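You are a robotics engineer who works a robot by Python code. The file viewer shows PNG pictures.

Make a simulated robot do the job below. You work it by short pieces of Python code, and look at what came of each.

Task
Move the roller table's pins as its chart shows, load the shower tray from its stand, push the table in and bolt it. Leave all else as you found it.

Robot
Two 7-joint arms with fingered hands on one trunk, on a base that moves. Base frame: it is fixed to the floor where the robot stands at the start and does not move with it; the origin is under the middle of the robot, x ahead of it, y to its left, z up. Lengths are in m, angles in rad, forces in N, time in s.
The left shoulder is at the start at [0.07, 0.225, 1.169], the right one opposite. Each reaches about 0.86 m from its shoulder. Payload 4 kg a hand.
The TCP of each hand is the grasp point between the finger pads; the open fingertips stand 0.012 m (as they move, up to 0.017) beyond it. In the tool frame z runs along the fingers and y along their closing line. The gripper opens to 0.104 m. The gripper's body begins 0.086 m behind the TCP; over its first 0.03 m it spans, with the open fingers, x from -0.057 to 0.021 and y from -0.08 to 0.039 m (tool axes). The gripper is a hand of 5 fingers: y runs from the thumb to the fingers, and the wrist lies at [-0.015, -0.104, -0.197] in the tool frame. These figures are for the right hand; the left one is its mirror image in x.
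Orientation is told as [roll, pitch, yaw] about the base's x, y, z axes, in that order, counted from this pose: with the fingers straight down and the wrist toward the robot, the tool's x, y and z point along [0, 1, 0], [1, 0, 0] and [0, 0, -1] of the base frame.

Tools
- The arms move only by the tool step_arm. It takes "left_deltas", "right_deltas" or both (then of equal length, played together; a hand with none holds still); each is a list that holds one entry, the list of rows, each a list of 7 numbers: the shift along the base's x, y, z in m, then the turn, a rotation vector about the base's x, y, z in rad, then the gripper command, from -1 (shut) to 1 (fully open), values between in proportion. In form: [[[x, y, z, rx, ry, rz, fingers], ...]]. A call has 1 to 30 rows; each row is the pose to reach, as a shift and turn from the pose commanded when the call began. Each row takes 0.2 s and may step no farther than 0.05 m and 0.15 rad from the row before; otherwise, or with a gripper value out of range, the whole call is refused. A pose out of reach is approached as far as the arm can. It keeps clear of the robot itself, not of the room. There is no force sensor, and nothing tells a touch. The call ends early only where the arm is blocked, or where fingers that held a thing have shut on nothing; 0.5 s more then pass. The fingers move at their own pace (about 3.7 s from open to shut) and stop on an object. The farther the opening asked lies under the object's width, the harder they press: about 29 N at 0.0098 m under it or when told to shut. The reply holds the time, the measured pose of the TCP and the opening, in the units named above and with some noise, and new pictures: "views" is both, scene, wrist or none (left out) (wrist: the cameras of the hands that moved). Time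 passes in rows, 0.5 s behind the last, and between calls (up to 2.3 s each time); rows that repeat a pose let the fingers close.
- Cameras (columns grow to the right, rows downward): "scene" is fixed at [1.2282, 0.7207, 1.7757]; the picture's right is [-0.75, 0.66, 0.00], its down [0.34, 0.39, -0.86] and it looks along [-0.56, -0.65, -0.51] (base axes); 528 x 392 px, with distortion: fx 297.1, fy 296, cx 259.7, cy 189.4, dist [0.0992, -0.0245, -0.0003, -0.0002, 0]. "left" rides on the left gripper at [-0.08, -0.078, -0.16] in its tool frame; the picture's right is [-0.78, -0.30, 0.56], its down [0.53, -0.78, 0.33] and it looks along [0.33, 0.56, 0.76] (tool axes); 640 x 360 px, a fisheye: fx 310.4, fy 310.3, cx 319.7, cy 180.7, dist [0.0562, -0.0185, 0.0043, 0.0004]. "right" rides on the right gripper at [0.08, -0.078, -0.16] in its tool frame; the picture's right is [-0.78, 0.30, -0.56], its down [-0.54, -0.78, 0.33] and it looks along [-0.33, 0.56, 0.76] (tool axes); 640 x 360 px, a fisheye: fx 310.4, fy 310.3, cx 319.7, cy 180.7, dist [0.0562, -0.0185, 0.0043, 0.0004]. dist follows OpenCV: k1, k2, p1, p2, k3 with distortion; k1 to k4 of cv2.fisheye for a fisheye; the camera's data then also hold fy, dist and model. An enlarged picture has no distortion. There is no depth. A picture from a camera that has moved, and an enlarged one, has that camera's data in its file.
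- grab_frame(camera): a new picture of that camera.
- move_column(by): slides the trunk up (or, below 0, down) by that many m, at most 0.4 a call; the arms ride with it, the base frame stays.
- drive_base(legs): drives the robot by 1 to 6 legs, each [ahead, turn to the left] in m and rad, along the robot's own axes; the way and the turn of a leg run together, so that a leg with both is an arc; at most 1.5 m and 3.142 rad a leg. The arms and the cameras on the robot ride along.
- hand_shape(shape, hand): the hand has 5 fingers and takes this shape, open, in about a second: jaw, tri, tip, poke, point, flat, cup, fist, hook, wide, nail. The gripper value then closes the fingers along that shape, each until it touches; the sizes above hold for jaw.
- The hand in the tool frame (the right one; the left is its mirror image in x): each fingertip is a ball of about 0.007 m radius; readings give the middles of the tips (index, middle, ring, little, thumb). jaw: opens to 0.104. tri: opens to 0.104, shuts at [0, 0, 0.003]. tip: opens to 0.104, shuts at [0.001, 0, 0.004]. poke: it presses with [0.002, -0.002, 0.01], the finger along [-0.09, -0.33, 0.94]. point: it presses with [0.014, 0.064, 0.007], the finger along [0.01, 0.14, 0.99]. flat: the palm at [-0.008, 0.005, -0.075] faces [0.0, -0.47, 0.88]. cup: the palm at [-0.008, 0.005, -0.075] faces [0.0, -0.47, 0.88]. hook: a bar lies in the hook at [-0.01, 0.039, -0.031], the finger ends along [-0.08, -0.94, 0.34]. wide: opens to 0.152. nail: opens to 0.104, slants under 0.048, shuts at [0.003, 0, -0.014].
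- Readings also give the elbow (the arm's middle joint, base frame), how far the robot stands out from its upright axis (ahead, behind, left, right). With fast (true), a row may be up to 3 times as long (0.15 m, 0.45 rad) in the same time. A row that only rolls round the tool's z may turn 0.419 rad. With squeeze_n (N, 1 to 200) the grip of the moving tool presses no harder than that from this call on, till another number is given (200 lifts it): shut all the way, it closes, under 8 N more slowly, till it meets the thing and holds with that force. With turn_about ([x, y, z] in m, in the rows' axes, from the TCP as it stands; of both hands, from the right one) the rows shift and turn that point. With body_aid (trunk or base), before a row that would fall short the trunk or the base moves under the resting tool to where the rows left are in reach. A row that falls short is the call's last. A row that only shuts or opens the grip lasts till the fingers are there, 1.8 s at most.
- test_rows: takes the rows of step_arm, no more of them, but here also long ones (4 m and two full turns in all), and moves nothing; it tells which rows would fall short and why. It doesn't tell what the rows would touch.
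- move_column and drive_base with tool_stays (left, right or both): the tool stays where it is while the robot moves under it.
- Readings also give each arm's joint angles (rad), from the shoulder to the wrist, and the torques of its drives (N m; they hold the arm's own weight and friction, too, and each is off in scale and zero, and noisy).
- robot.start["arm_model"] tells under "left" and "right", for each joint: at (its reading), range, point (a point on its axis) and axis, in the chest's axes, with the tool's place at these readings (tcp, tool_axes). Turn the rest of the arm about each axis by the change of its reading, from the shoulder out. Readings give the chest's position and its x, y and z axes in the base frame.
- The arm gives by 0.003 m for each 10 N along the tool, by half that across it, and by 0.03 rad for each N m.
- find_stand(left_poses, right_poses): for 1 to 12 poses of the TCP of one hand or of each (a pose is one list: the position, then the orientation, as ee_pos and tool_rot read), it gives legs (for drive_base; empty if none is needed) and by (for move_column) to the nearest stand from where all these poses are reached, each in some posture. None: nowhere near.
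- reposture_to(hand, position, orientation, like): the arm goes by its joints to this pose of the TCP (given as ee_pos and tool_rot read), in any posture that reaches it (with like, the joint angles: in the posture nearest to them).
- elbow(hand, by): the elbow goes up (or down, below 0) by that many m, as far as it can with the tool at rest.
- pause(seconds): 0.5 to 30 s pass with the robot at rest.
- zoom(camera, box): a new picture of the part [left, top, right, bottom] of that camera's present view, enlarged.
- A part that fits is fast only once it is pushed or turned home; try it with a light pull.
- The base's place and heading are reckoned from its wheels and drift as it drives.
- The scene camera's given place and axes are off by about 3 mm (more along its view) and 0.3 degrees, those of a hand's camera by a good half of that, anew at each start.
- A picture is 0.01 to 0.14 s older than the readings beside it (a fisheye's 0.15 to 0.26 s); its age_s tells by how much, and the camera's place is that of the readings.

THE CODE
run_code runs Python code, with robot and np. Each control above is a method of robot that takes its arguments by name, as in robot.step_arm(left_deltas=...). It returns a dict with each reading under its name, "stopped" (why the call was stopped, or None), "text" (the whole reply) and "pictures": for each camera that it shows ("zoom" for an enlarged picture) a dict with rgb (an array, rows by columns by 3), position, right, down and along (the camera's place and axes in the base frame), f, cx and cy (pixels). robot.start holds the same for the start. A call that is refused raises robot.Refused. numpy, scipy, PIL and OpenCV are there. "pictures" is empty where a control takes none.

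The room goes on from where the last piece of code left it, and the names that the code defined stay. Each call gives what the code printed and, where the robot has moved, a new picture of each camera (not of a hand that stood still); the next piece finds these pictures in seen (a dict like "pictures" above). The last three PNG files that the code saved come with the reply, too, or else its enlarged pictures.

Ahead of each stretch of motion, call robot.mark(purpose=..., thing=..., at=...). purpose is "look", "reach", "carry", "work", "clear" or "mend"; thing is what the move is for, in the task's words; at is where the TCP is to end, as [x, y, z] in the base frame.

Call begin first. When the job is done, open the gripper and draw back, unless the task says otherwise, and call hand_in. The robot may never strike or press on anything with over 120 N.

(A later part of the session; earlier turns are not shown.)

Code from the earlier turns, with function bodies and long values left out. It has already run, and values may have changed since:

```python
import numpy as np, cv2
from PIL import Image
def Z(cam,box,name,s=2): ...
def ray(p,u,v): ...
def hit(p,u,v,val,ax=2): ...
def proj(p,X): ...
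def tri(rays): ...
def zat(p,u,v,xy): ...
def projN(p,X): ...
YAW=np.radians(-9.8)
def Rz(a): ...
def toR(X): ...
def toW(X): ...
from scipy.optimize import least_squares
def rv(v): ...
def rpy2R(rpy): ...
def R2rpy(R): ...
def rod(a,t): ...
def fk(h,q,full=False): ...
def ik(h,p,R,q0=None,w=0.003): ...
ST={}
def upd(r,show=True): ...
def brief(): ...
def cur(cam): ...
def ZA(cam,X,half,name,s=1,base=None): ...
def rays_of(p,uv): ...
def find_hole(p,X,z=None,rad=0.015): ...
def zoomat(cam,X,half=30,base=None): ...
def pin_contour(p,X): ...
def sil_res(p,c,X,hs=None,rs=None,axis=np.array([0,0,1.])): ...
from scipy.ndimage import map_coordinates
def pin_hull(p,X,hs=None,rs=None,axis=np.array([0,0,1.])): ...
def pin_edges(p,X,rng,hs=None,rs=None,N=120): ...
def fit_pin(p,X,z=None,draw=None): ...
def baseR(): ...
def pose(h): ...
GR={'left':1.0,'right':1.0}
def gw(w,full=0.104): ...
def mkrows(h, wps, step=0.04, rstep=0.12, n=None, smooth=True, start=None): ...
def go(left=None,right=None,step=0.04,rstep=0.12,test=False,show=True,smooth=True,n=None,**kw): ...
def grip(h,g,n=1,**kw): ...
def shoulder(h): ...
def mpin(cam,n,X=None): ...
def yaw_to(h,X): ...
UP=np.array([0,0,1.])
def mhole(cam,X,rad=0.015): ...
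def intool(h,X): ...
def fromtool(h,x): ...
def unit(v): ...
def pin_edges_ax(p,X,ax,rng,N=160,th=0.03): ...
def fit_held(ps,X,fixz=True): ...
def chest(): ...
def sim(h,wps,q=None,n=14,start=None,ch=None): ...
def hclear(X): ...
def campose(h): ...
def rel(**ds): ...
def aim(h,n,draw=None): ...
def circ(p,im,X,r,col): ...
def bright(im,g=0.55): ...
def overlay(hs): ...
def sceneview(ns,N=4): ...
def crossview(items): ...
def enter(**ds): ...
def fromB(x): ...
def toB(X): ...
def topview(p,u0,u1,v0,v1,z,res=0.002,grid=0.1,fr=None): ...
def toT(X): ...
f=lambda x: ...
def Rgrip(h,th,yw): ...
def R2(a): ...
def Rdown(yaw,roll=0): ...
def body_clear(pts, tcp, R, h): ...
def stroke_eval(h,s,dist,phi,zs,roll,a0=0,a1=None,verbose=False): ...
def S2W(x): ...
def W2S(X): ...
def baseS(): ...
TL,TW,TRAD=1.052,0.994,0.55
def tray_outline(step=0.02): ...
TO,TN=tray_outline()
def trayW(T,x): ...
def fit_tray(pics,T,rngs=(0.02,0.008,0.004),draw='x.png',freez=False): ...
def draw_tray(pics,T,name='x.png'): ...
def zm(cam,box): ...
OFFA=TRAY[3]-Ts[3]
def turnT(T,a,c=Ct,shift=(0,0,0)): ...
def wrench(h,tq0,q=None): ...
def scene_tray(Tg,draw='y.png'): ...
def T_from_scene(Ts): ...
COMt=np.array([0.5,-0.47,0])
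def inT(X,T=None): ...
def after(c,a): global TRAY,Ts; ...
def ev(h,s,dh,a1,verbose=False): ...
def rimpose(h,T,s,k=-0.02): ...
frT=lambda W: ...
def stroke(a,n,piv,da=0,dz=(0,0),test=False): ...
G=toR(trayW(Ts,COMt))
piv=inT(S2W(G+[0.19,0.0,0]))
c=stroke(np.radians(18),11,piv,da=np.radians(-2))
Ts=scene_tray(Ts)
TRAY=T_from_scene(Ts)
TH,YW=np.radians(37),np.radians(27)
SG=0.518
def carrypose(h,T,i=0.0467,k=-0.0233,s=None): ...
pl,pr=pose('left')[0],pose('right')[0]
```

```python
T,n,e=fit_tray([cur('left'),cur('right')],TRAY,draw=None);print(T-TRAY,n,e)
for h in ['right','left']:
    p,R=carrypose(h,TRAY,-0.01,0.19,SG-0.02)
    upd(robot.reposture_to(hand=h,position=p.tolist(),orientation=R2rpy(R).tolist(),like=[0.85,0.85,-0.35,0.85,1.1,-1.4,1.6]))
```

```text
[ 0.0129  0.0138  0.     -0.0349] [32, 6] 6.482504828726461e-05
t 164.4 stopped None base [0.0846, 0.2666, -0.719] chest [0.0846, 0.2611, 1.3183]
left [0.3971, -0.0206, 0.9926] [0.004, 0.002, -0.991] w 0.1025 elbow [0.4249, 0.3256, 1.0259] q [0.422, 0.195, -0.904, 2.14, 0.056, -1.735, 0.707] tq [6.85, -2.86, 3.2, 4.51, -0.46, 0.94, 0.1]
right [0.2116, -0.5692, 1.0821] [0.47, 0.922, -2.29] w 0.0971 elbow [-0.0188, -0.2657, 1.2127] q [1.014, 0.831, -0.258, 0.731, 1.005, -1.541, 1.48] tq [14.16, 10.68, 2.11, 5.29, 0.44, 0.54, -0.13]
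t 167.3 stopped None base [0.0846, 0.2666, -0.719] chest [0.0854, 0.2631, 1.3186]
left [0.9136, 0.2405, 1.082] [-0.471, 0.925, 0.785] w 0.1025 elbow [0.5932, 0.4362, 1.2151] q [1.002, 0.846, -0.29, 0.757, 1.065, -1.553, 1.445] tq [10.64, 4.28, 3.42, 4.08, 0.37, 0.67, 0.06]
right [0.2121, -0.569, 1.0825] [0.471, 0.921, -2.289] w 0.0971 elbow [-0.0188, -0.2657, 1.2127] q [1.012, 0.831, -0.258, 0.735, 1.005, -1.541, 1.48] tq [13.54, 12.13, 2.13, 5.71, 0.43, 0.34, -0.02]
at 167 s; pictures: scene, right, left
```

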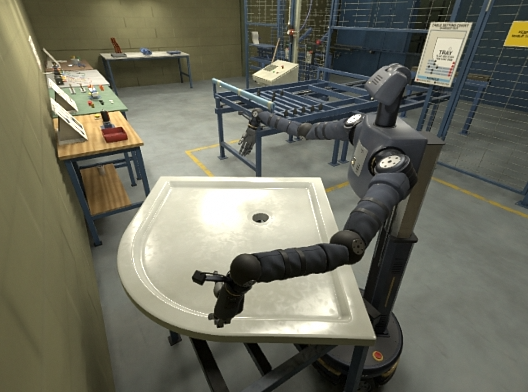

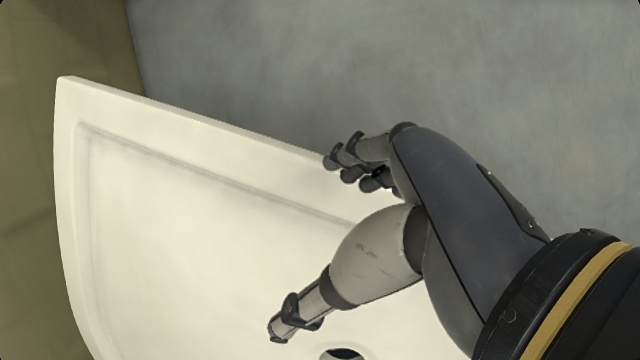

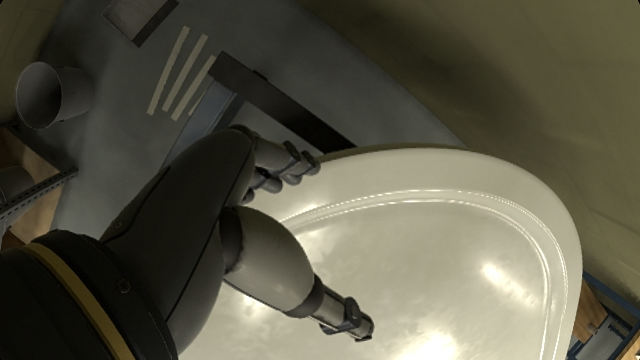

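```python
pl_,pr_=cur('left'),cur('right');T,n,e=fit_tray([pl_,pr_],TRAY,draw=None);print(T-TRAY,n,e)
draw_tray([pl_,pr_],TRAY)
frT=lambda W:trayW(TRAY,W)
a=topview(zm('left',[260,60,460,260]),0.9,1.12,-0.74,-0.44,0,res=0.0005,grid=0.02,fr=frT);b=topview(zm('right',[180,60,380,260]),-0.07,0.15,-0.74,-0.44,0,res=0.0005,grid=0.02,fr=frT)
for x,y,_ in TO:
    if x>0.9: cv2.circle(a,(int((x-0.9)/0.0005),int((-0.44-y)/0.0005)),2,(0,255,0),-1)
Image.fromarray(np.hstack([a[:590],b[:590]])).save('y.png')
L1=Z('left',[180,20,380,220],'c1',1)
```

```text
[ 0.0074  0.0061  0.     -0.0019] [40, 31] 0.00018370196727930812
at 170 s; pictures: x.png, y.png, c1.png
```

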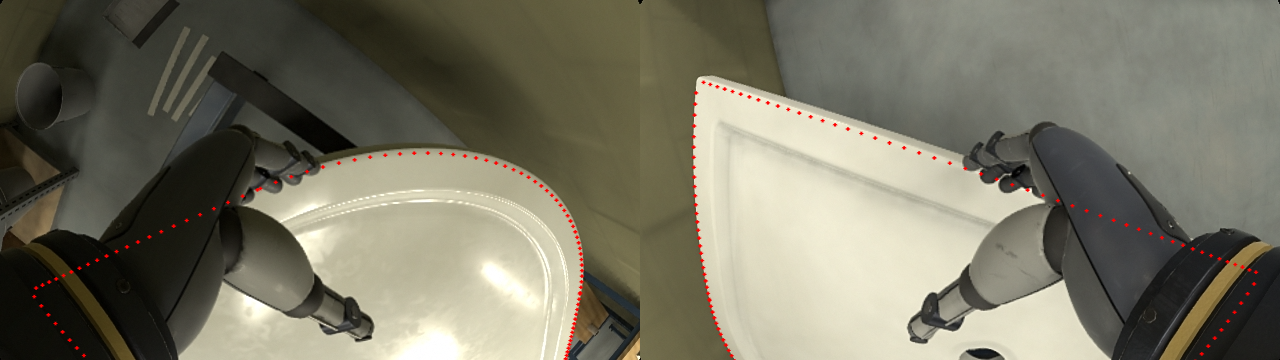

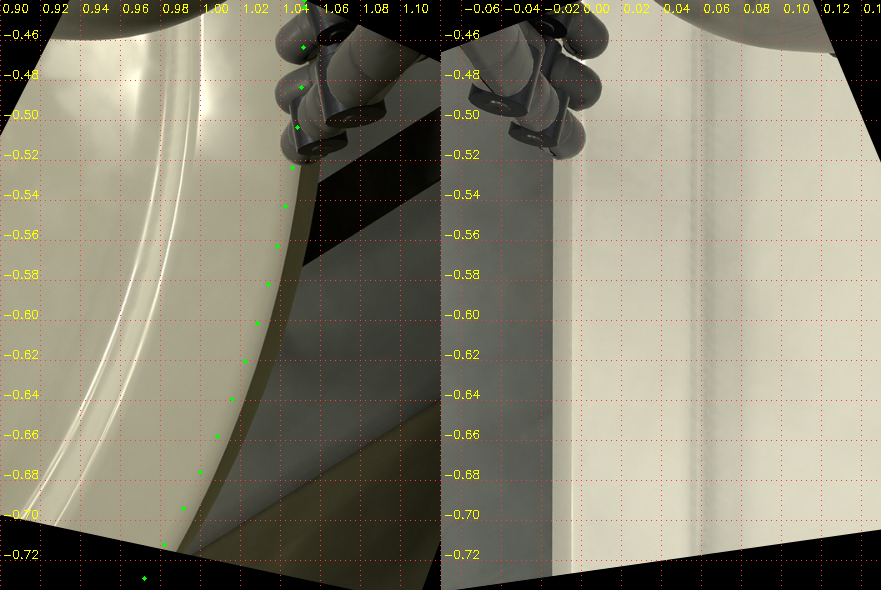

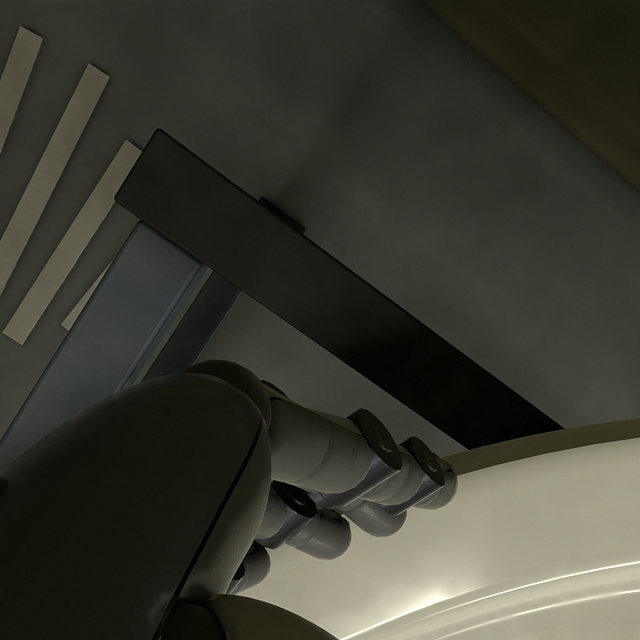

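```python
upd(robot.move_column(by=-0.15))
a=topview(zm('left',[260,60,460,260]),0.93,1.11,-0.68,-0.44,0,res=0.0004,grid=0.02,fr=frT);b=topview(zm('right',[180,60,380,260]),-0.06,0.12,-0.68,-0.44,0,res=0.0004,grid=0.02,fr=frT)
for x,y,_ in TO:
    if x>0.9: cv2.circle(a,(int((x-0.93)/0.0004),int((-0.44-y)/0.0004)),2,(0,255,0),-1)
Image.fromarray(np.hstack([a[:590],b[:590]])).save('y.png')
L2=Z('left',[140,0,340,200],'c1',1);print([inT(pose(h)[0]) for h in GR])
Z('scene',[130,270,290,392],'c2',2);
```

```text
t 174.5 stopped None base [0.0846, 0.2666, -0.719] chest [0.0848, 0.2621, 1.1675]
left [0.9149, 0.239, 0.933] [-0.475, 0.925, 0.783] w 0.1025 elbow [0.595, 0.4386, 1.0652] q [1.007, 0.85, -0.3, 0.759, 1.07, -1.553, 1.447] tq [10.08, 4.17, 3.72, 3.86, 0.45, 0.66, 0.04]
right [0.2108, -0.5675, 0.9317] [0.471, 0.921, -2.289] w 0.0971 elbow [-0.0202, -0.2659, 1.0671] q [1.016, 0.836, -0.272, 0.737, 1.019, -1.539, 1.484] tq [13.92, 12.06, 2.29, 5.62, 0.51, 0.41, -0.02]
[array([ 1.0604, -0.4992,  0.041 ]), array([-0.0102, -0.4969,  0.0397])]
at 175 s; pictures: scene, right, left, y.png, c1.png, c2.png
```

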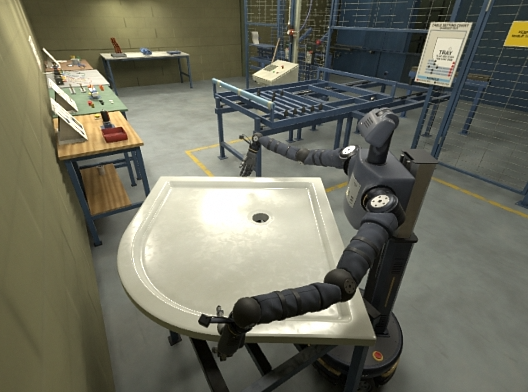

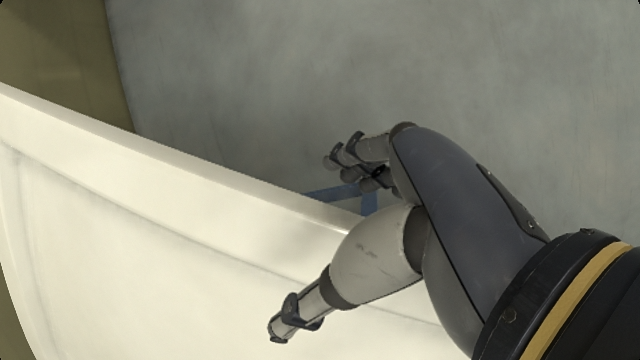

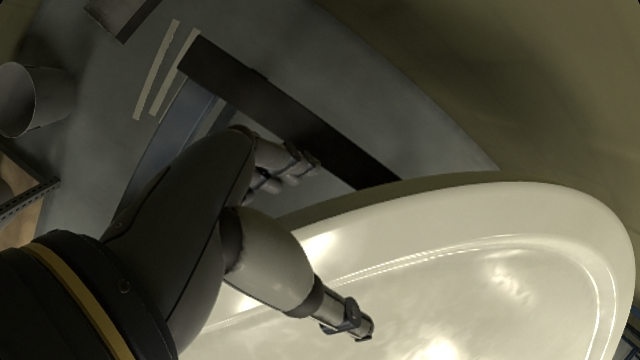

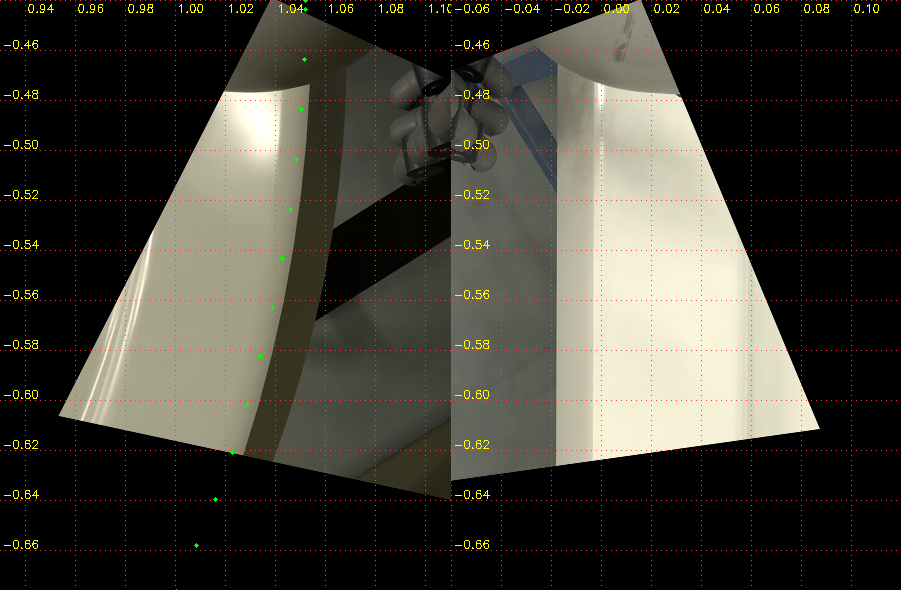

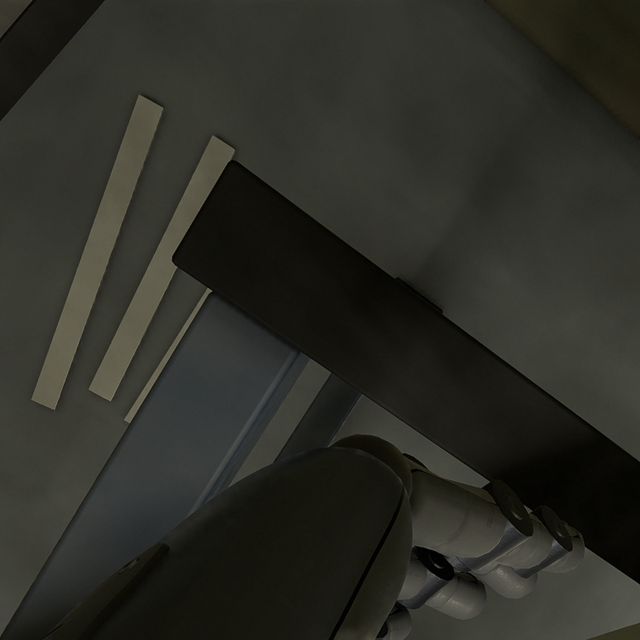

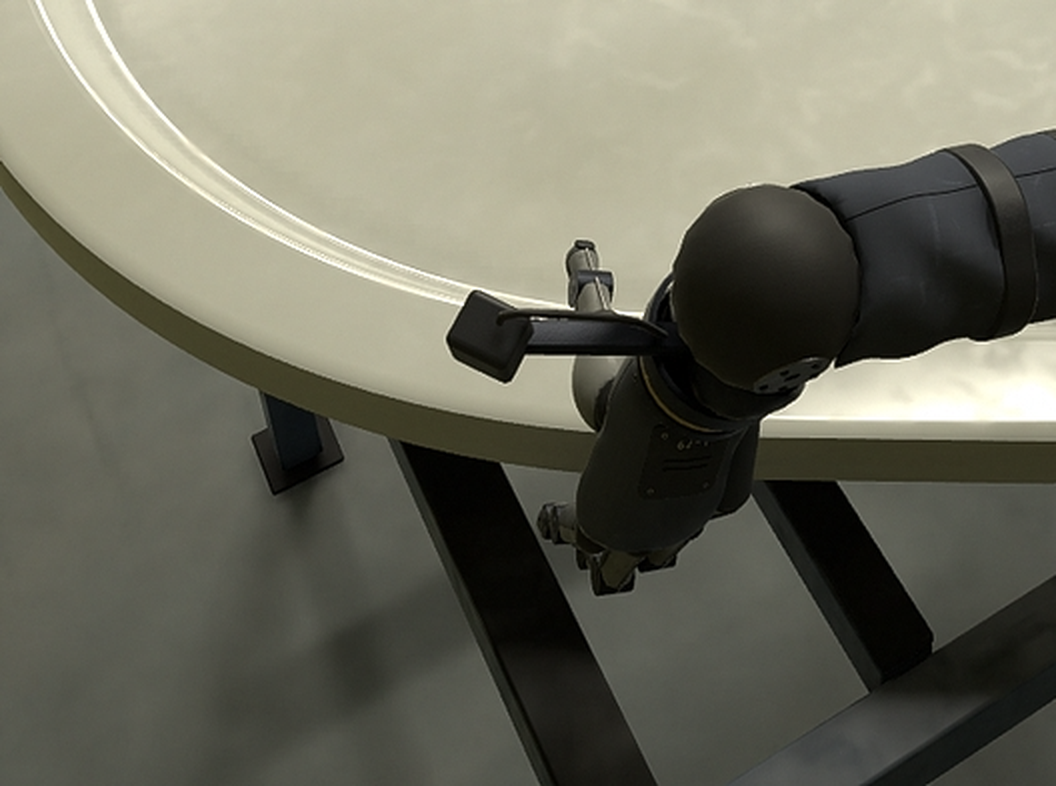

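```python
for a,b in [((158,128),(232,160)),((114,200),(172,262))]: X,e=tri([ray(L1,*a),ray(L2,*b)]);print(inT(X),e)
zb=X[2]
def tips(h): return np.array([inT(fromtool(h,t)) for t in ST[h+'_fingertips']])
if zb<0.81:
    W={h:[carrypose(h,TRAY,0.0,0.003,SG-0.015)+(gw(0.1),),carrypose(h,TRAY,0.02,-0.011,SG-0.008)+(gw(0.095),),carrypose(h,TRAY,0.0445,-0.022)+(gw(0.088),)] for h in GR}
    go(**W,step=0.02)
    print(tips('left'),tips('right'))
    a=zm('right',[230,130,430,330]);b=zm('left',[210,130,410,330]);Image.fromarray(np.hstack([bright(a['rgb'],0.8),bright(b['rgb'],0.7)])).save('x.png')
```

```text
[ 1.2308 -0.4602 -0.0914] [0.0001396364816101, 0.00013963648161005246]
[ 1.2105 -0.4275 -0.0931] [0.00028893097559737205, 0.0002889309755973473]
t 178.7 stopped None base [0.0845, 0.2666, -0.721] chest [0.0827, 0.2617, 1.1672]
left [0.8926, 0.1905, 0.8713] [-0.466, 0.911, 0.771] w 0.0866 elbow [0.5826, 0.4228, 1.0288] q [0.88, 0.768, -0.298, 0.833, 1.042, -1.445, 1.51] tq [9.73, -0.99, 2.05, 5.1, 2.76, -0.52, 0.41]
right [0.2521, -0.5453, 0.8724] [0.464, 0.914, -2.274] w 0.0919 elbow [-0.0039, -0.2537, 1.0374] q [0.909, 0.75, -0.272, 0.778, 0.991, -1.436, 1.525] tq [13.59, -7.27, 0.57, 8.11, 4.57, -0.71, 0.63]
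[[ 1.0389 -0.5238 -0.062 ]
 [ 1.0341 -0.5076 -0.0672]
 [ 1.0338 -0.492  -0.0694]
 [ 1.0444 -0.4713 -0.0641]
 [ 0.976  -0.5127  0.0183]] [[ 0.0066 -0.5226 -0.0591]
 [ 0.0094 -0.5061 -0.065 ]
 [ 0.0116 -0.4885 -0.0683]
 [ 0.0026 -0.47   -0.0638]
 [ 0.0676 -0.5142  0.0204]]
at 179 s; pictures: scene, right, left, x.png
```

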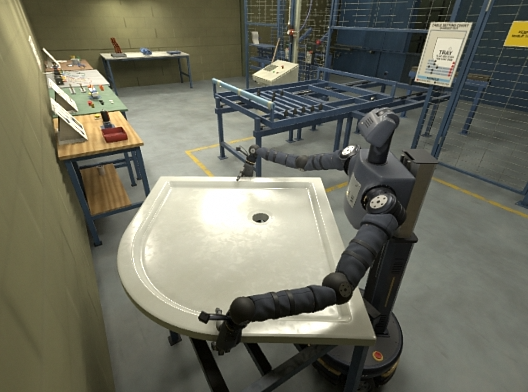

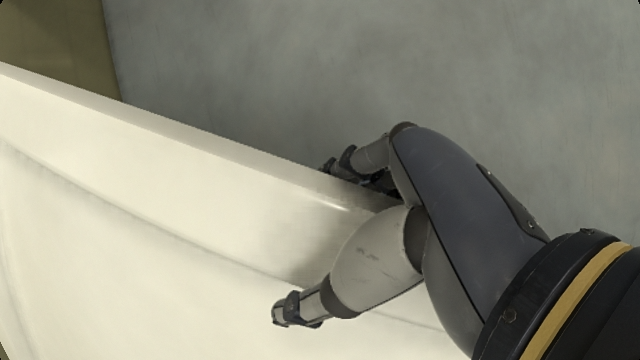

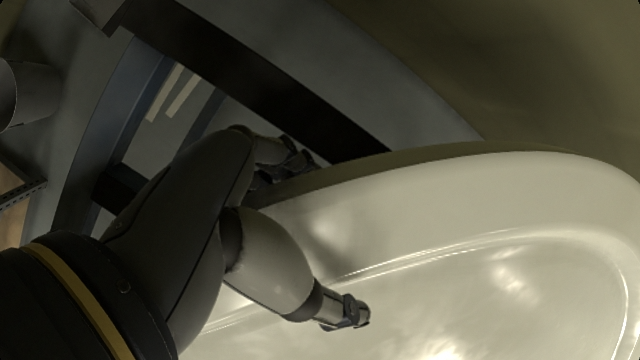

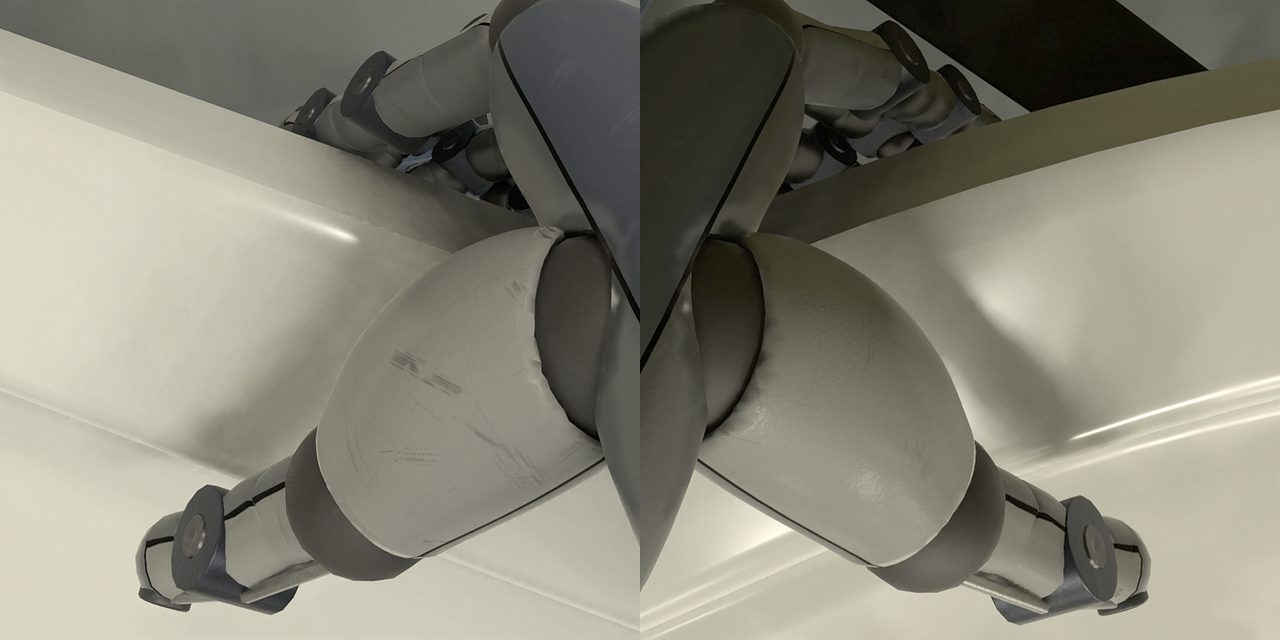

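```python
TQ0={'left':np.array([10.0,4.0,3.6,4.1,0.45,0.66,0.05]),'right':np.array([13.6,11.4,2.2,5.7,0.48,0.42,-0.04])}
print([wrench(h,TQ0[h]) for h in GR],[inT(pose(h)[0]) for h in GR])
def nvec(h): return Rz(TRAY[3])@np.array([(-1 if h=='left' else 1)*np.cos(TH),0,-np.sin(TH)])
rel(left=(-0.004*nvec('left'),2),right=(-0.007*nvec('right'),2))
print([wrench(h,TQ0[h]) for h in GR],[inT(pose(h)[0]) for h in GR])
Ts2=scene_tray(Ts,None)
```

```text
[array([-1.9565, -9.5372,  0.0895, -0.5893,  0.1005,  0.4388]), array([11.1591, 22.4227, -4.8664,  0.4382,  1.0711, -0.6424])] [array([ 1.0091, -0.5142, -0.0207]), array([ 0.0336, -0.5135, -0.0196])]
t 179.6 stopped None base [0.0846, 0.2666, -0.718] chest [0.0854, 0.264, 1.1681]
left [0.8967, 0.1953, 0.8691] [-0.466, 0.92, 0.772] w 0.0866 elbow [0.5827, 0.4223, 1.0312] q [0.888, 0.764, -0.297, 0.81, 1.045, -1.445, 1.494] tq [12.14, -0.59, 4.26, 8.21, 3.53, 0.4, 0.49]
right [0.2534, -0.5464, 0.8741] [0.467, 0.92, -2.274] w 0.0886 elbow [0.0005, -0.2563, 1.0337] q [0.918, 0.75, -0.267, 0.763, 0.995, -1.436, 1.518] tq [15.2, 1.35, 2.25, 8.31, 3.23, 0.29, 0.46]
[array([ -3.1705, -12.016 ,   5.971 ,  -0.1754,  -0.6729,   0.9213]), array([ 6.5488, 13.068 ,  0.1198,  0.2316,  0.3234, -0.5422])] [array([ 1.0154, -0.5141, -0.0229]), array([ 0.0336, -0.5152, -0.0179])]
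scene: C [ 0.5921 -0.0783  0.892 ] yaw 57.95458495838422 [128] 0.00013925497218933062
at 180 s; pictures: scene, right, left, 450_zoom.png
```

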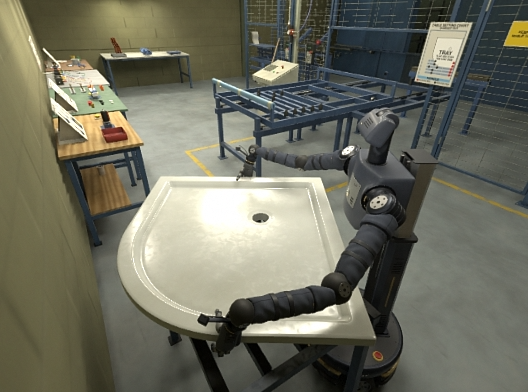

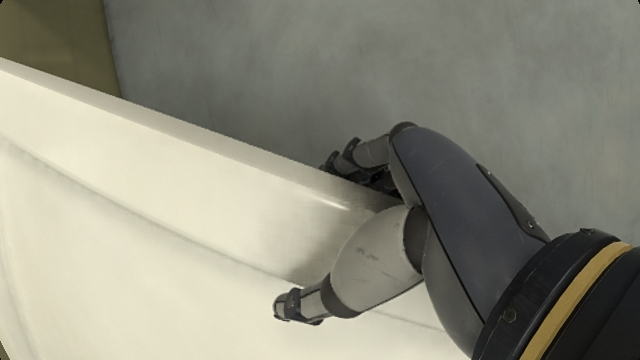

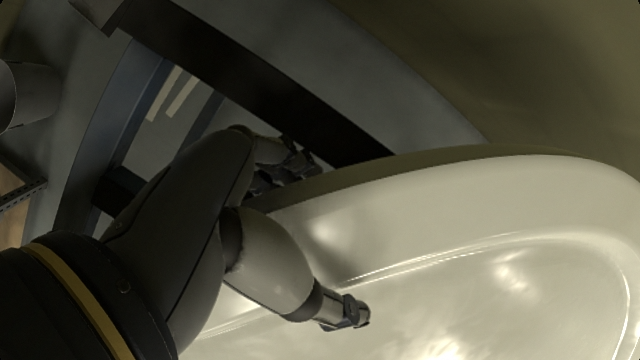

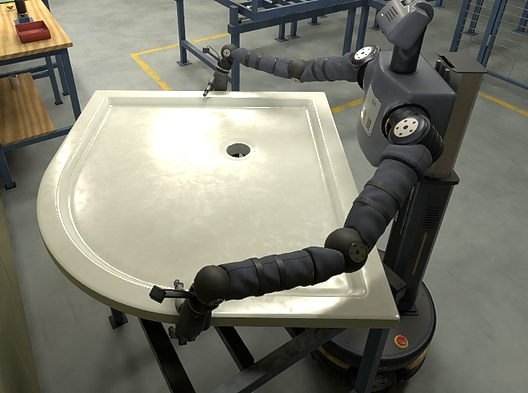

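```python
grip('both',-1,n=2)
print(tips('left'),tips('right'));print(ST['left_fingertips'],ST['right_fingertips']);print([wrench(h,TQ0[h]) for h in GR],[inT(pose(h)[0]) for h in GR])
def handviews():
    a=zm('right',[230,130,430,330]);b=zm('left',[210,130,410,330]);Image.fromarray(np.hstack([bright(a['rgb'],0.8),bright(b['rgb'],0.7)])).save('x.png')
handviews();Z('scene',[200,300,270,370],'c2',1);
```

```text
t 183.7 stopped None base [0.0846, 0.2666, -0.719] chest [0.0855, 0.2638, 1.1681]
left [0.8952, 0.1947, 0.87] [-0.473, 0.951, 0.767] w 0.0255 elbow [0.5836, 0.4211, 1.0306] q [0.892, 0.763, -0.283, 0.787, 1.066, -1.45, 1.48] tq [13.23, -1.47, 3.84, 9.26, 3.26, 0.85, 0.2]
right [0.2533, -0.5464, 0.8743] [0.484, 0.948, -2.262] w 0.0296 elbow [-0.0048, -0.2542, 1.0332] q [0.916, 0.749, -0.251, 0.747, 1.016, -1.435, 1.508] tq [16.05, 1.64, 1.54, 9.13, 2.68, 0.03, 0.02]
[[ 1.0239 -0.5218 -0.0355]
 [ 1.0105 -0.5052 -0.0269]
 [ 1.0125 -0.489  -0.0364]
 [ 1.0433 -0.4703 -0.0669]
 [ 0.9897 -0.5128  0.0083]] [[ 0.0195 -0.521  -0.0368]
 [ 0.0345 -0.5074 -0.0286]
 [ 0.0338 -0.4916 -0.0361]
 [ 0.0029 -0.469  -0.0653]
 [ 0.0544 -0.5177  0.0075]]
[[-0.007, 0.0171, 0.0027], [0.0099, 0.0015, 0.002], [0.0267, 0.0096, -0.0009], [0.043, 0.0513, -0.0159], [-0.0004, -0.0388, 0.0026]] [[0.0051, 0.0238, 0.0023], [-0.0102, 0.0082, 0.0029], [-0.0261, 0.0145, -0.0009], [-0.0432, 0.0559, -0.0184], [0.0017, -0.0326, 0.0034]]
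[array([  0.0675, -12.9868,   6.47  ,   0.4744,  -0.4778,   0.7434]), array([ 5.9315, 13.8196,  2.0331, -0.5221,  0.6527, -0.3   ])] [array([ 1.014 , -0.5134, -0.022 ]), array([ 0.0336, -0.5151, -0.0177])]
at 184 s; pictures: scene, right, left, x.png, c2.png
```

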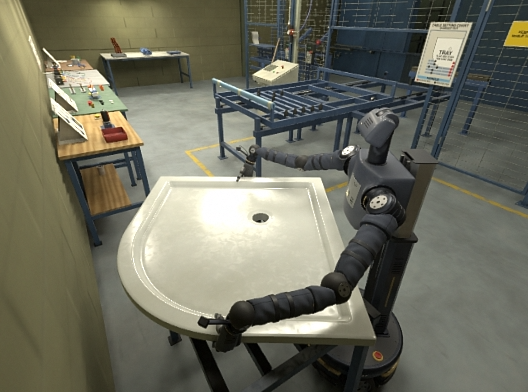

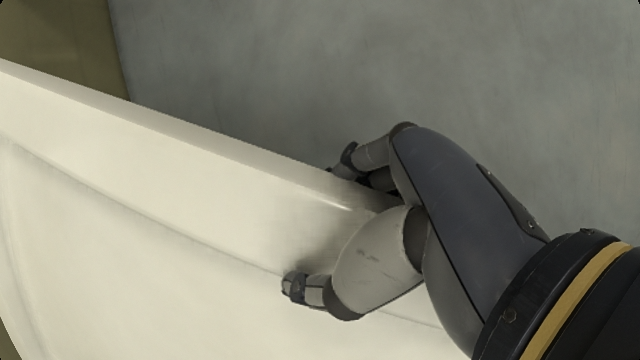

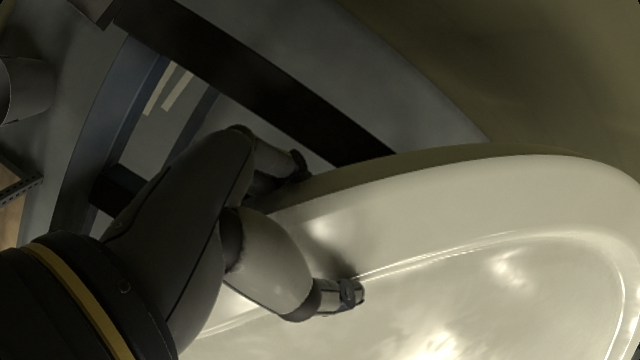

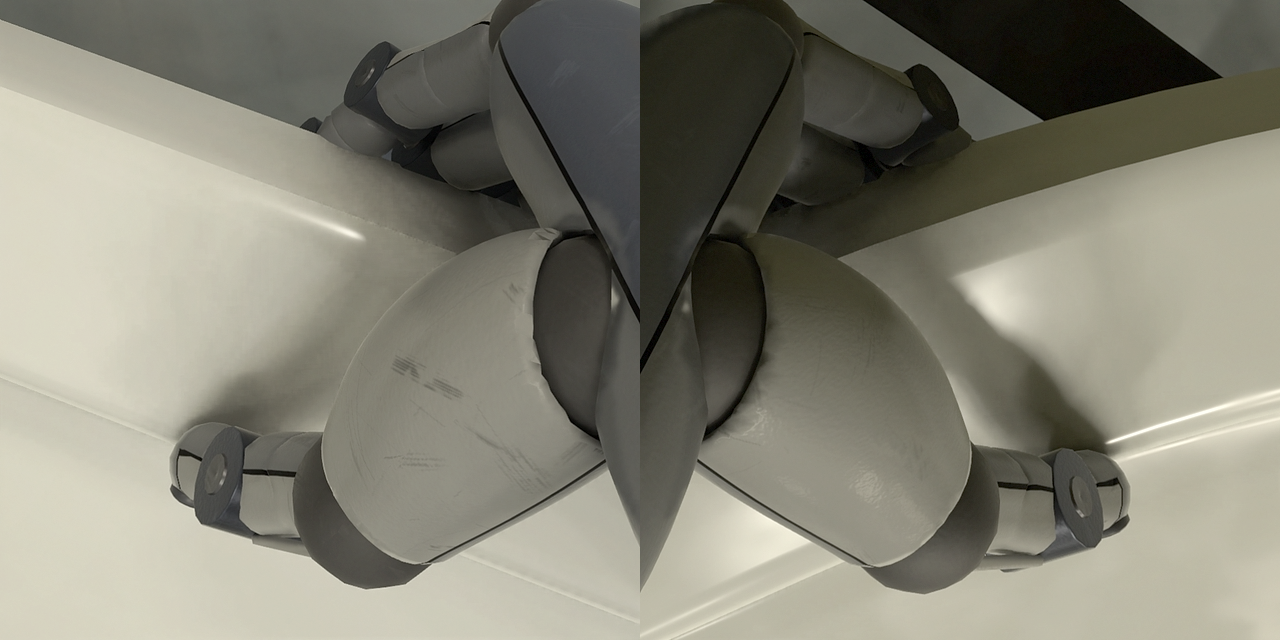

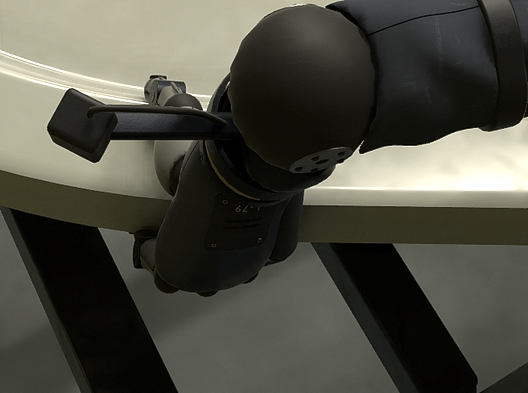

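```python
robot.mark(purpose='carry',thing='shower tray',at=toW([-1.08,-2.04,0.915]).tolist())
def fit6(p,pos,R,rngs=(0.03,0.015,0.008,0.004),draw='y.png',prior=0.003):
    pos=np.array(pos,float)
    for rng in rngs:
        o=np.linspace(-rng,rng,61);Q=(TO[:,None,:]+o[None,:,None]*TN[:,None,:])@R.T+pos;uv=projN(p,Q.reshape(-1,3)).reshape(len(TO),-1,2)
        H,W=p['rgb'].shape[:2];ok=(uv[...,0].min(1)>2)&(uv[...,0].max(1)<W-3)&(uv[...,1].min(1)>2)&(uv[...,1].max(1)<H-3)
        im=cv2.GaussianBlur(p['rgb'][...,2].astype(np.float32),(0,0),0.7);v=map_coordinates(im,[uv[...,1],uv[...,0]],order=3,mode='nearest')
        g=-np.gradient(v,axis=1);k=g.argmax(1);ok&=(v[:,:8].mean(1)-v[:,-8:].mean(1)>15)&(k>2)&(k<58)&(v[:,:8].mean(1)>90)
        c=p['position'];D=Q[np.arange(len(TO)),k][ok]-c;i=np.where(ok)[0];G=pos+R@COMt
        def f(x):
            R2_=rv(x[3:])@R;p2=G+x[:3]-R2_@COMt;n=R2_[:,2];t=((p2-c)@n)/(D@n);X=(c+D*t[:,None]-p2)@R2_
            return np.r_[((X-TO[i])*TN[i]).sum(1),prior*np.array(x)]
        r=least_squares(f,np.zeros(6),loss='cauchy',f_scale=rng/5,x_scale=1e-3);R=rv(r.x[3:])@R;pos=G+r.x[:3]-R@COMt
    if draw:
        im=p['rgb'].copy()
        for u,v in projN(p,TO@R.T+pos): cv2.circle(im,(int(u*16),int(v*16)),16,(255,0,0),-1,cv2.LINE_AA,4)
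        Image.fromarray(im).resize((im.shape[1]*2,im.shape[0]*2),Image.LANCZOS).save(draw)
    print('n',len(i),'res',np.median(abs(r.fun)).round(5),'COM',toR(pos+R@COMt),'slope x,y',R[2,:2],'corner z',(np.array([[0,0,0],[TL,0,0],[0,-TW,0],[0.89,-0.83,0]])@R.T+pos)[:,2]);return pos,R
p6,R6=fit6(zm('scene',[100,150,400,373]),Ts[:3],Rz(Ts[3]),draw=None)
upd(robot.move_column(by=0.04))
p6,R6=fit6(zm('scene',[100,150,400,373]),p6+0.02*UP,R6)
print(ST['left_fingertips'],ST['right_fingertips']);print([wrench(h,TQ0[h]) for h in GR],[inT(pose(h)[0]) for h in GR]);handviews()
```

```text
n 165 res 0.00036 COM [ 0.5863 -0.1043  0.8913] slope x,y [-0.0031  0.0002] corner z [0.893  0.8897 0.8928 0.89  ]
t 184.9 stopped the arm was blocked; the commanded pose is now the measured one base [0.0852, 0.266, -0.719] chest [0.13, 0.2226, 1.2149]
left [0.9071, 0.1819, 0.8716] [-0.476, 1.024, 0.733] w 0.0226 elbow [0.569, 0.4486, 1.0515] q [0.735, 0.81, -0.201, 0.887, 1.189, -1.429, 1.438] tq [13.83, 10.86, 7.72, 6.39, 1.15, -1.64, -0.01]
right [0.2657, -0.5593, 0.8765] [0.48, 1.017, -2.255] w 0.0275 elbow [-0.0379, -0.2419, 1.0529] q [0.754, 0.801, -0.164, 0.857, 1.136, -1.415, 1.485] tq [9.25, 20.19, 1.28, 2.91, -1.43, -2.72, -0.19]
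n 95 res 0.00059 COM [ 0.6038 -0.1011  0.8941] slope x,y [ 0.0243 -0.0134] corner z [0.8757 0.9012 0.8891 0.9085]
[[-0.0078, 0.0163, 0.0026], [0.0064, 0.0021, 0.0021], [0.0257, 0.0078, -0.0006], [0.0414, 0.0403, -0.0125], [-0.0042, -0.034, 0.0029]] [[0.0061, 0.0241, 0.0036], [-0.0095, 0.0074, 0.0012], [-0.0271, 0.0149, -0.0017], [-0.0411, 0.0563, -0.019], [0.0028, -0.0283, 0.0033]]
[array([-17.492 ,   1.0677,  17.8891,   0.2836,   0.3537,   0.3961]), array([-20.5158,  -5.2017,   3.7922,  -0.264 ,   0.3819,  -0.2748])] [array([ 1.0121, -0.5308, -0.0204]), array([ 0.032 , -0.5329, -0.0155])]
at 185 s; pictures: scene, right, left, y.png, x.png
```

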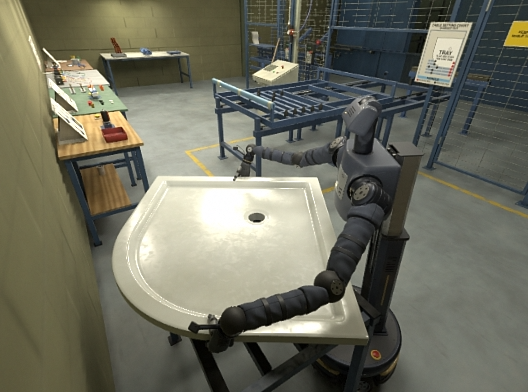

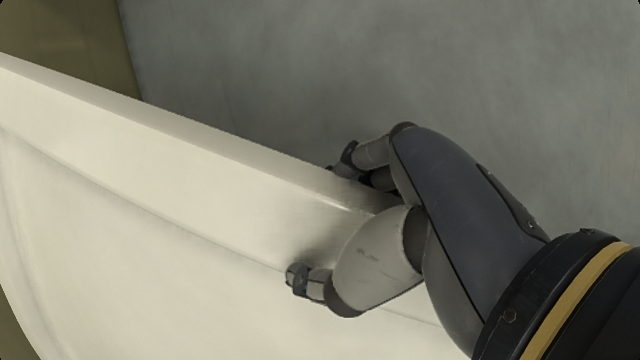

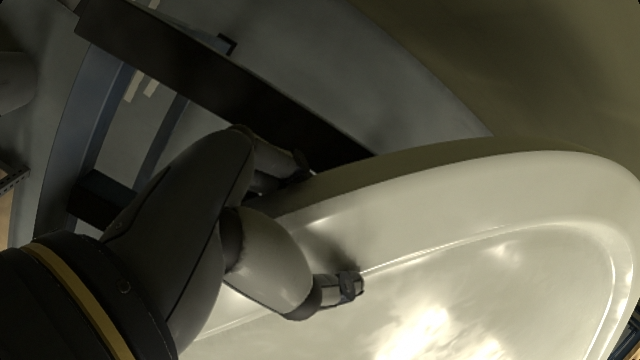

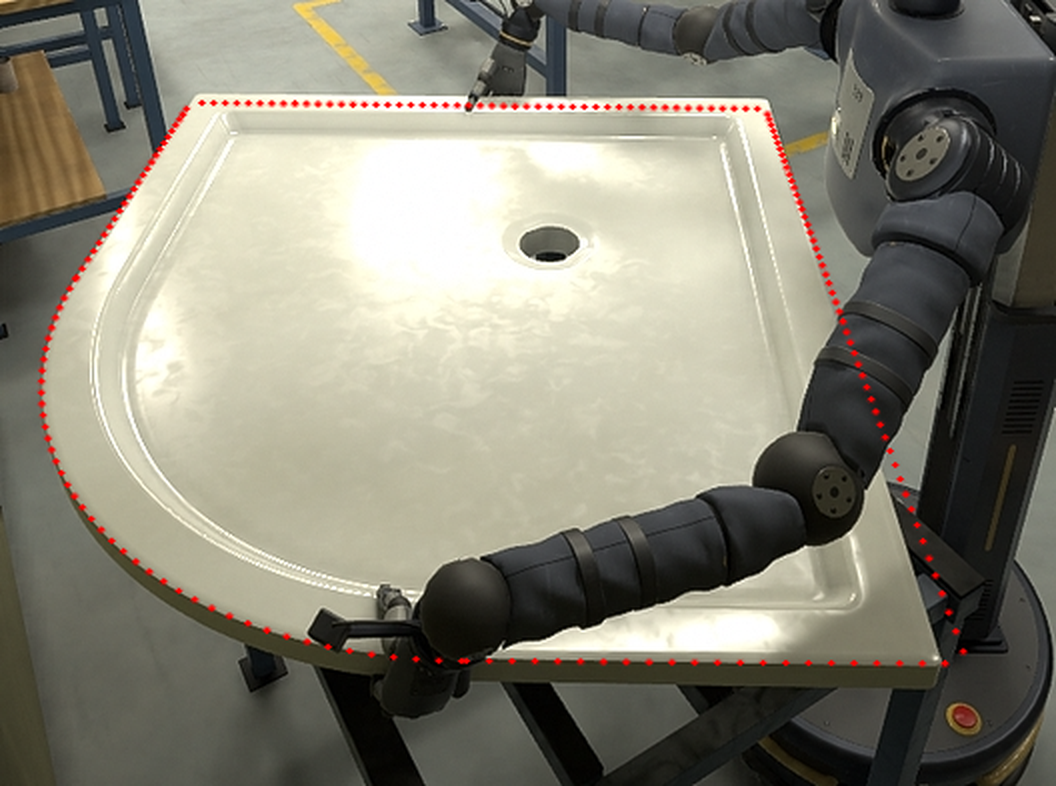

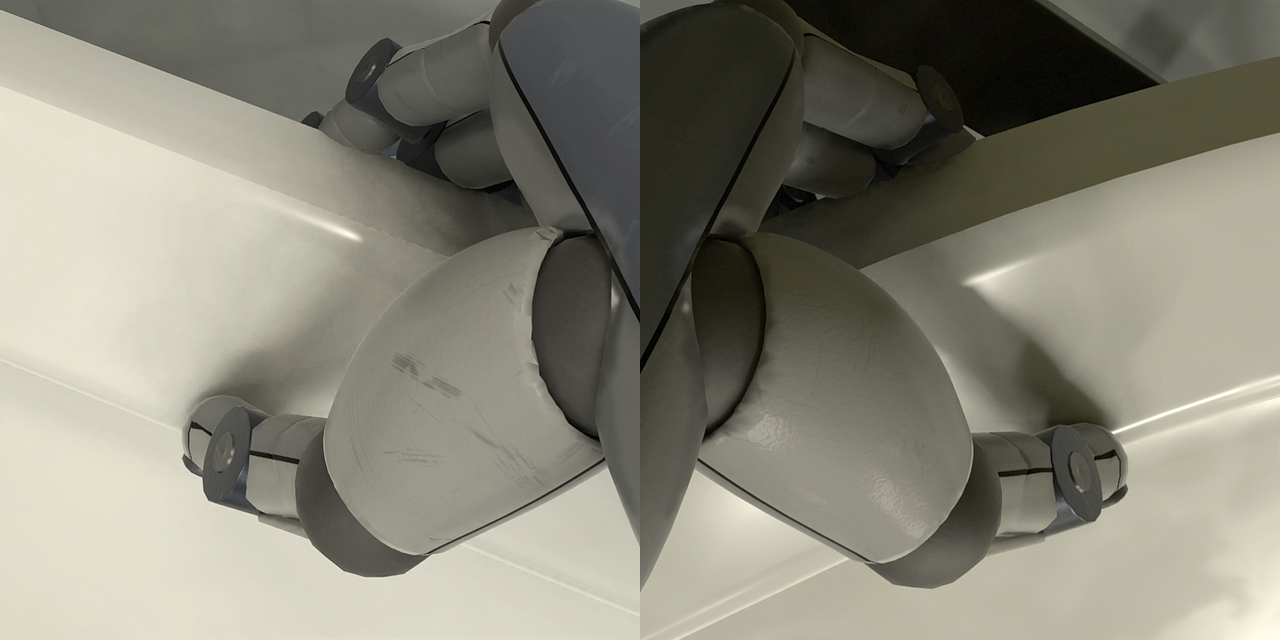

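```python
print(ST['text'])
c,Cx=chest()
for h in GR: print(h,Cx.T@(pose(h)[0]-c),fk(h,ST[h+'_joint angles'])[0])
print(fk('left',[0.892, 0.763, -0.283, 0.787, 1.066, -1.45, 1.48])[0])
Z('scene',[310,200,470,392],'c2',2);Z('scene',[100,150,400,373],'c1',2);
```

```text
time: 184.9
left_ee_pos: [0.9071, 0.1819, 0.8716]
left_tool_rot: [-0.476, 1.024, 0.733]
left_gripper_width: 0.0226
left_shape: jaw
left_fingertips: [[-0.0078, 0.0163, 0.0026], [0.0064, 0.0021, 0.0021], [0.0257, 0.0078, -0.0006], [0.0414, 0.0403, -0.0125], [-0.0042, -0.034, 0.0029]]
left_joint angles: [0.735, 0.81, -0.201, 0.887, 1.189, -1.429, 1.438]
left_joint torques: [13.83, 10.86, 7.72, 6.39, 1.15, -1.64, -0.01]
left_elbow: [0.569, 0.4486, 1.0515]
right_ee_pos: [0.2657, -0.5593, 0.8765]
right_tool_rot: [0.48, 1.017, -2.255]
right_gripper_width: 0.0275
right_shape: jaw
right_fingertips: [[0.0061, 0.0241, 0.0036], [-0.0095, 0.0074, 0.0012], [-0.0271, 0.0149, -0.0017], [-0.0411, 0.0563, -0.019], [0.0028, -0.0283, 0.0033]]
right_joint angles: [0.754, 0.801, -0.164, 0.857, 1.136, -1.415, 1.485]
right_joint torques: [9.25, 20.19, 1.28, 2.91, -1.43, -2.72, -0.19]
right_elbow: [-0.0379, -0.2419, 1.0529]
trunk travel left (down, up): [-0.701, 0.239]
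robot x, y, heading: [0.0852, 0.266, -0.719]
stands out: [0.696, 0.268, 0.642, 0.649]
chest position: [0.13, 0.2226, 1.2149]
chest axes: [[0.7499, -0.6596, -0.0511], [0.6604, 0.7509, -0.0007], [0.0388, -0.0332, 0.9987]]
stopped: the arm was blocked; the commanded pose is now the measured one
the left hand was carried 0.018 m aside
the right hand was carried 0.018 m aside
left [ 0.6271  0.4829 -0.3114] [ 0.6254  0.4823 -0.3128]
right [ 0.6348 -0.4973 -0.3067] [ 0.6337 -0.4996 -0.3075]
[ 0.653   0.4837 -0.2971]
at 185 s; pictures: c2.png, c1.png
```

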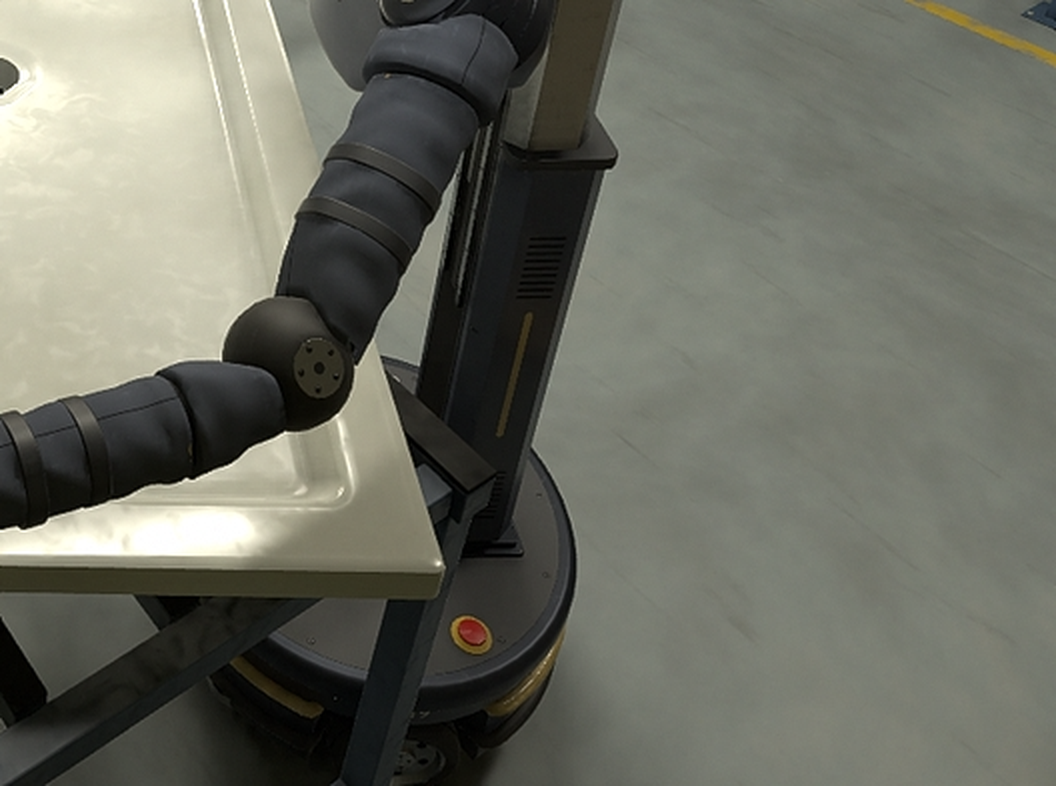

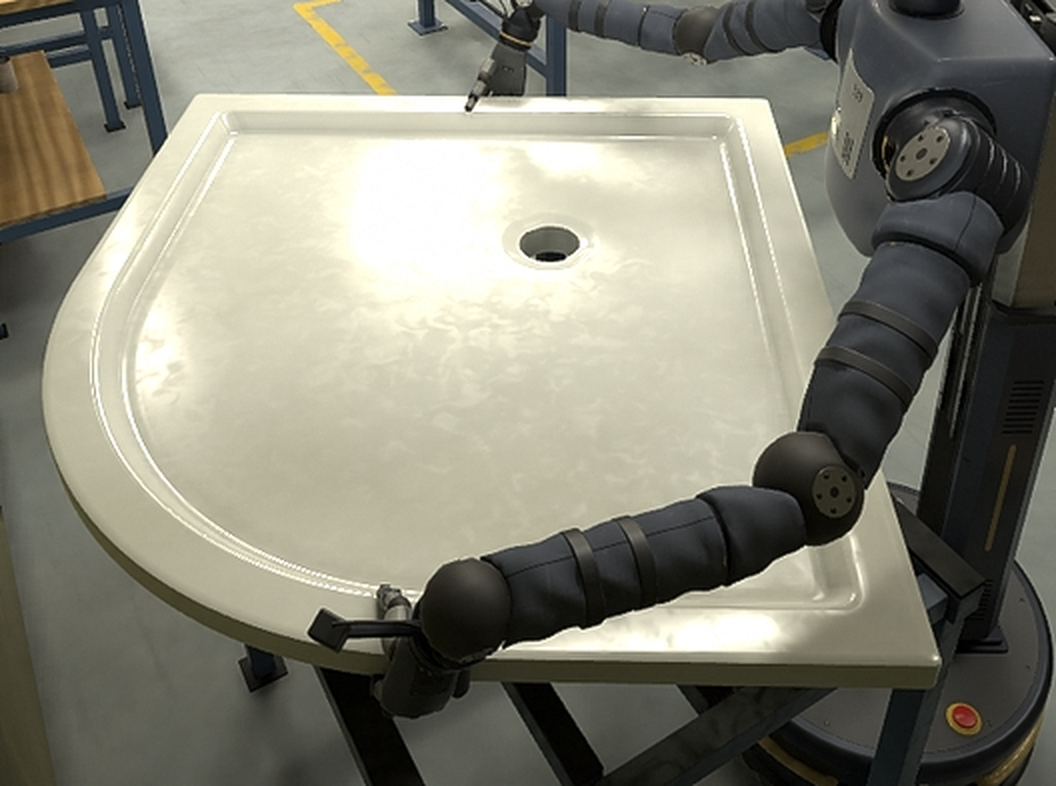

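```python
def tilt(): return float(-np.array(ST['chest axes'])[0][2]),float(np.array(ST['chest axes'])[1][2])
def stat():
    c,Cx=chest();print('tilt',tilt(),'col',ST['trunk travel left (down, up)'],'hands in chest',[Cx.T@(pose(h)[0]-c) for h in GR]);print('wrench',[wrench(h,TQ0[h]).round(1) for h in GR])
robot.mark(purpose='mend',thing='shower tray',at=pose('left')[0].tolist())
upd(robot.pause(seconds=0.5));stat()
```

```text
t 185.4 stopped None base [0.0847, 0.2665, -0.719] chest [0.1169, 0.2352, 1.2121]
left [0.8963, 0.2029, 0.87] [-0.429, 1.02, 0.821] w 0.021 elbow [0.5656, 0.4553, 1.0503] q [0.717, 0.822, -0.202, 0.897, 1.178, -1.435, 1.491] tq [9.8, 10.33, 5.52, 5.56, 0.28, -2.74, -0.47]
right [0.2461, -0.5509, 0.8747] [0.44, 1.016, -2.331] w 0.025 elbow [-0.0393, -0.2459, 1.0484] q [0.738, 0.81, -0.166, 0.86, 1.126, -1.421, 1.527] tq [7.65, 19.36, 0.77, 3.67, -0.78, -4.6, -0.84]
tilt (0.035, -0.0007) col [-0.701, 0.239] hands in chest [array([ 0.6186,  0.4902, -0.3204]), array([ 0.6272, -0.5053, -0.316 ])]
wrench [array([-22.3,  -1.1,  13.9,   0.7,   0.2,   0.3]), array([-30.1,  -0. ,   6.6,  -0.3,   0. ,  -0.1])]
at 185 s; pictures: scene, right, left
```

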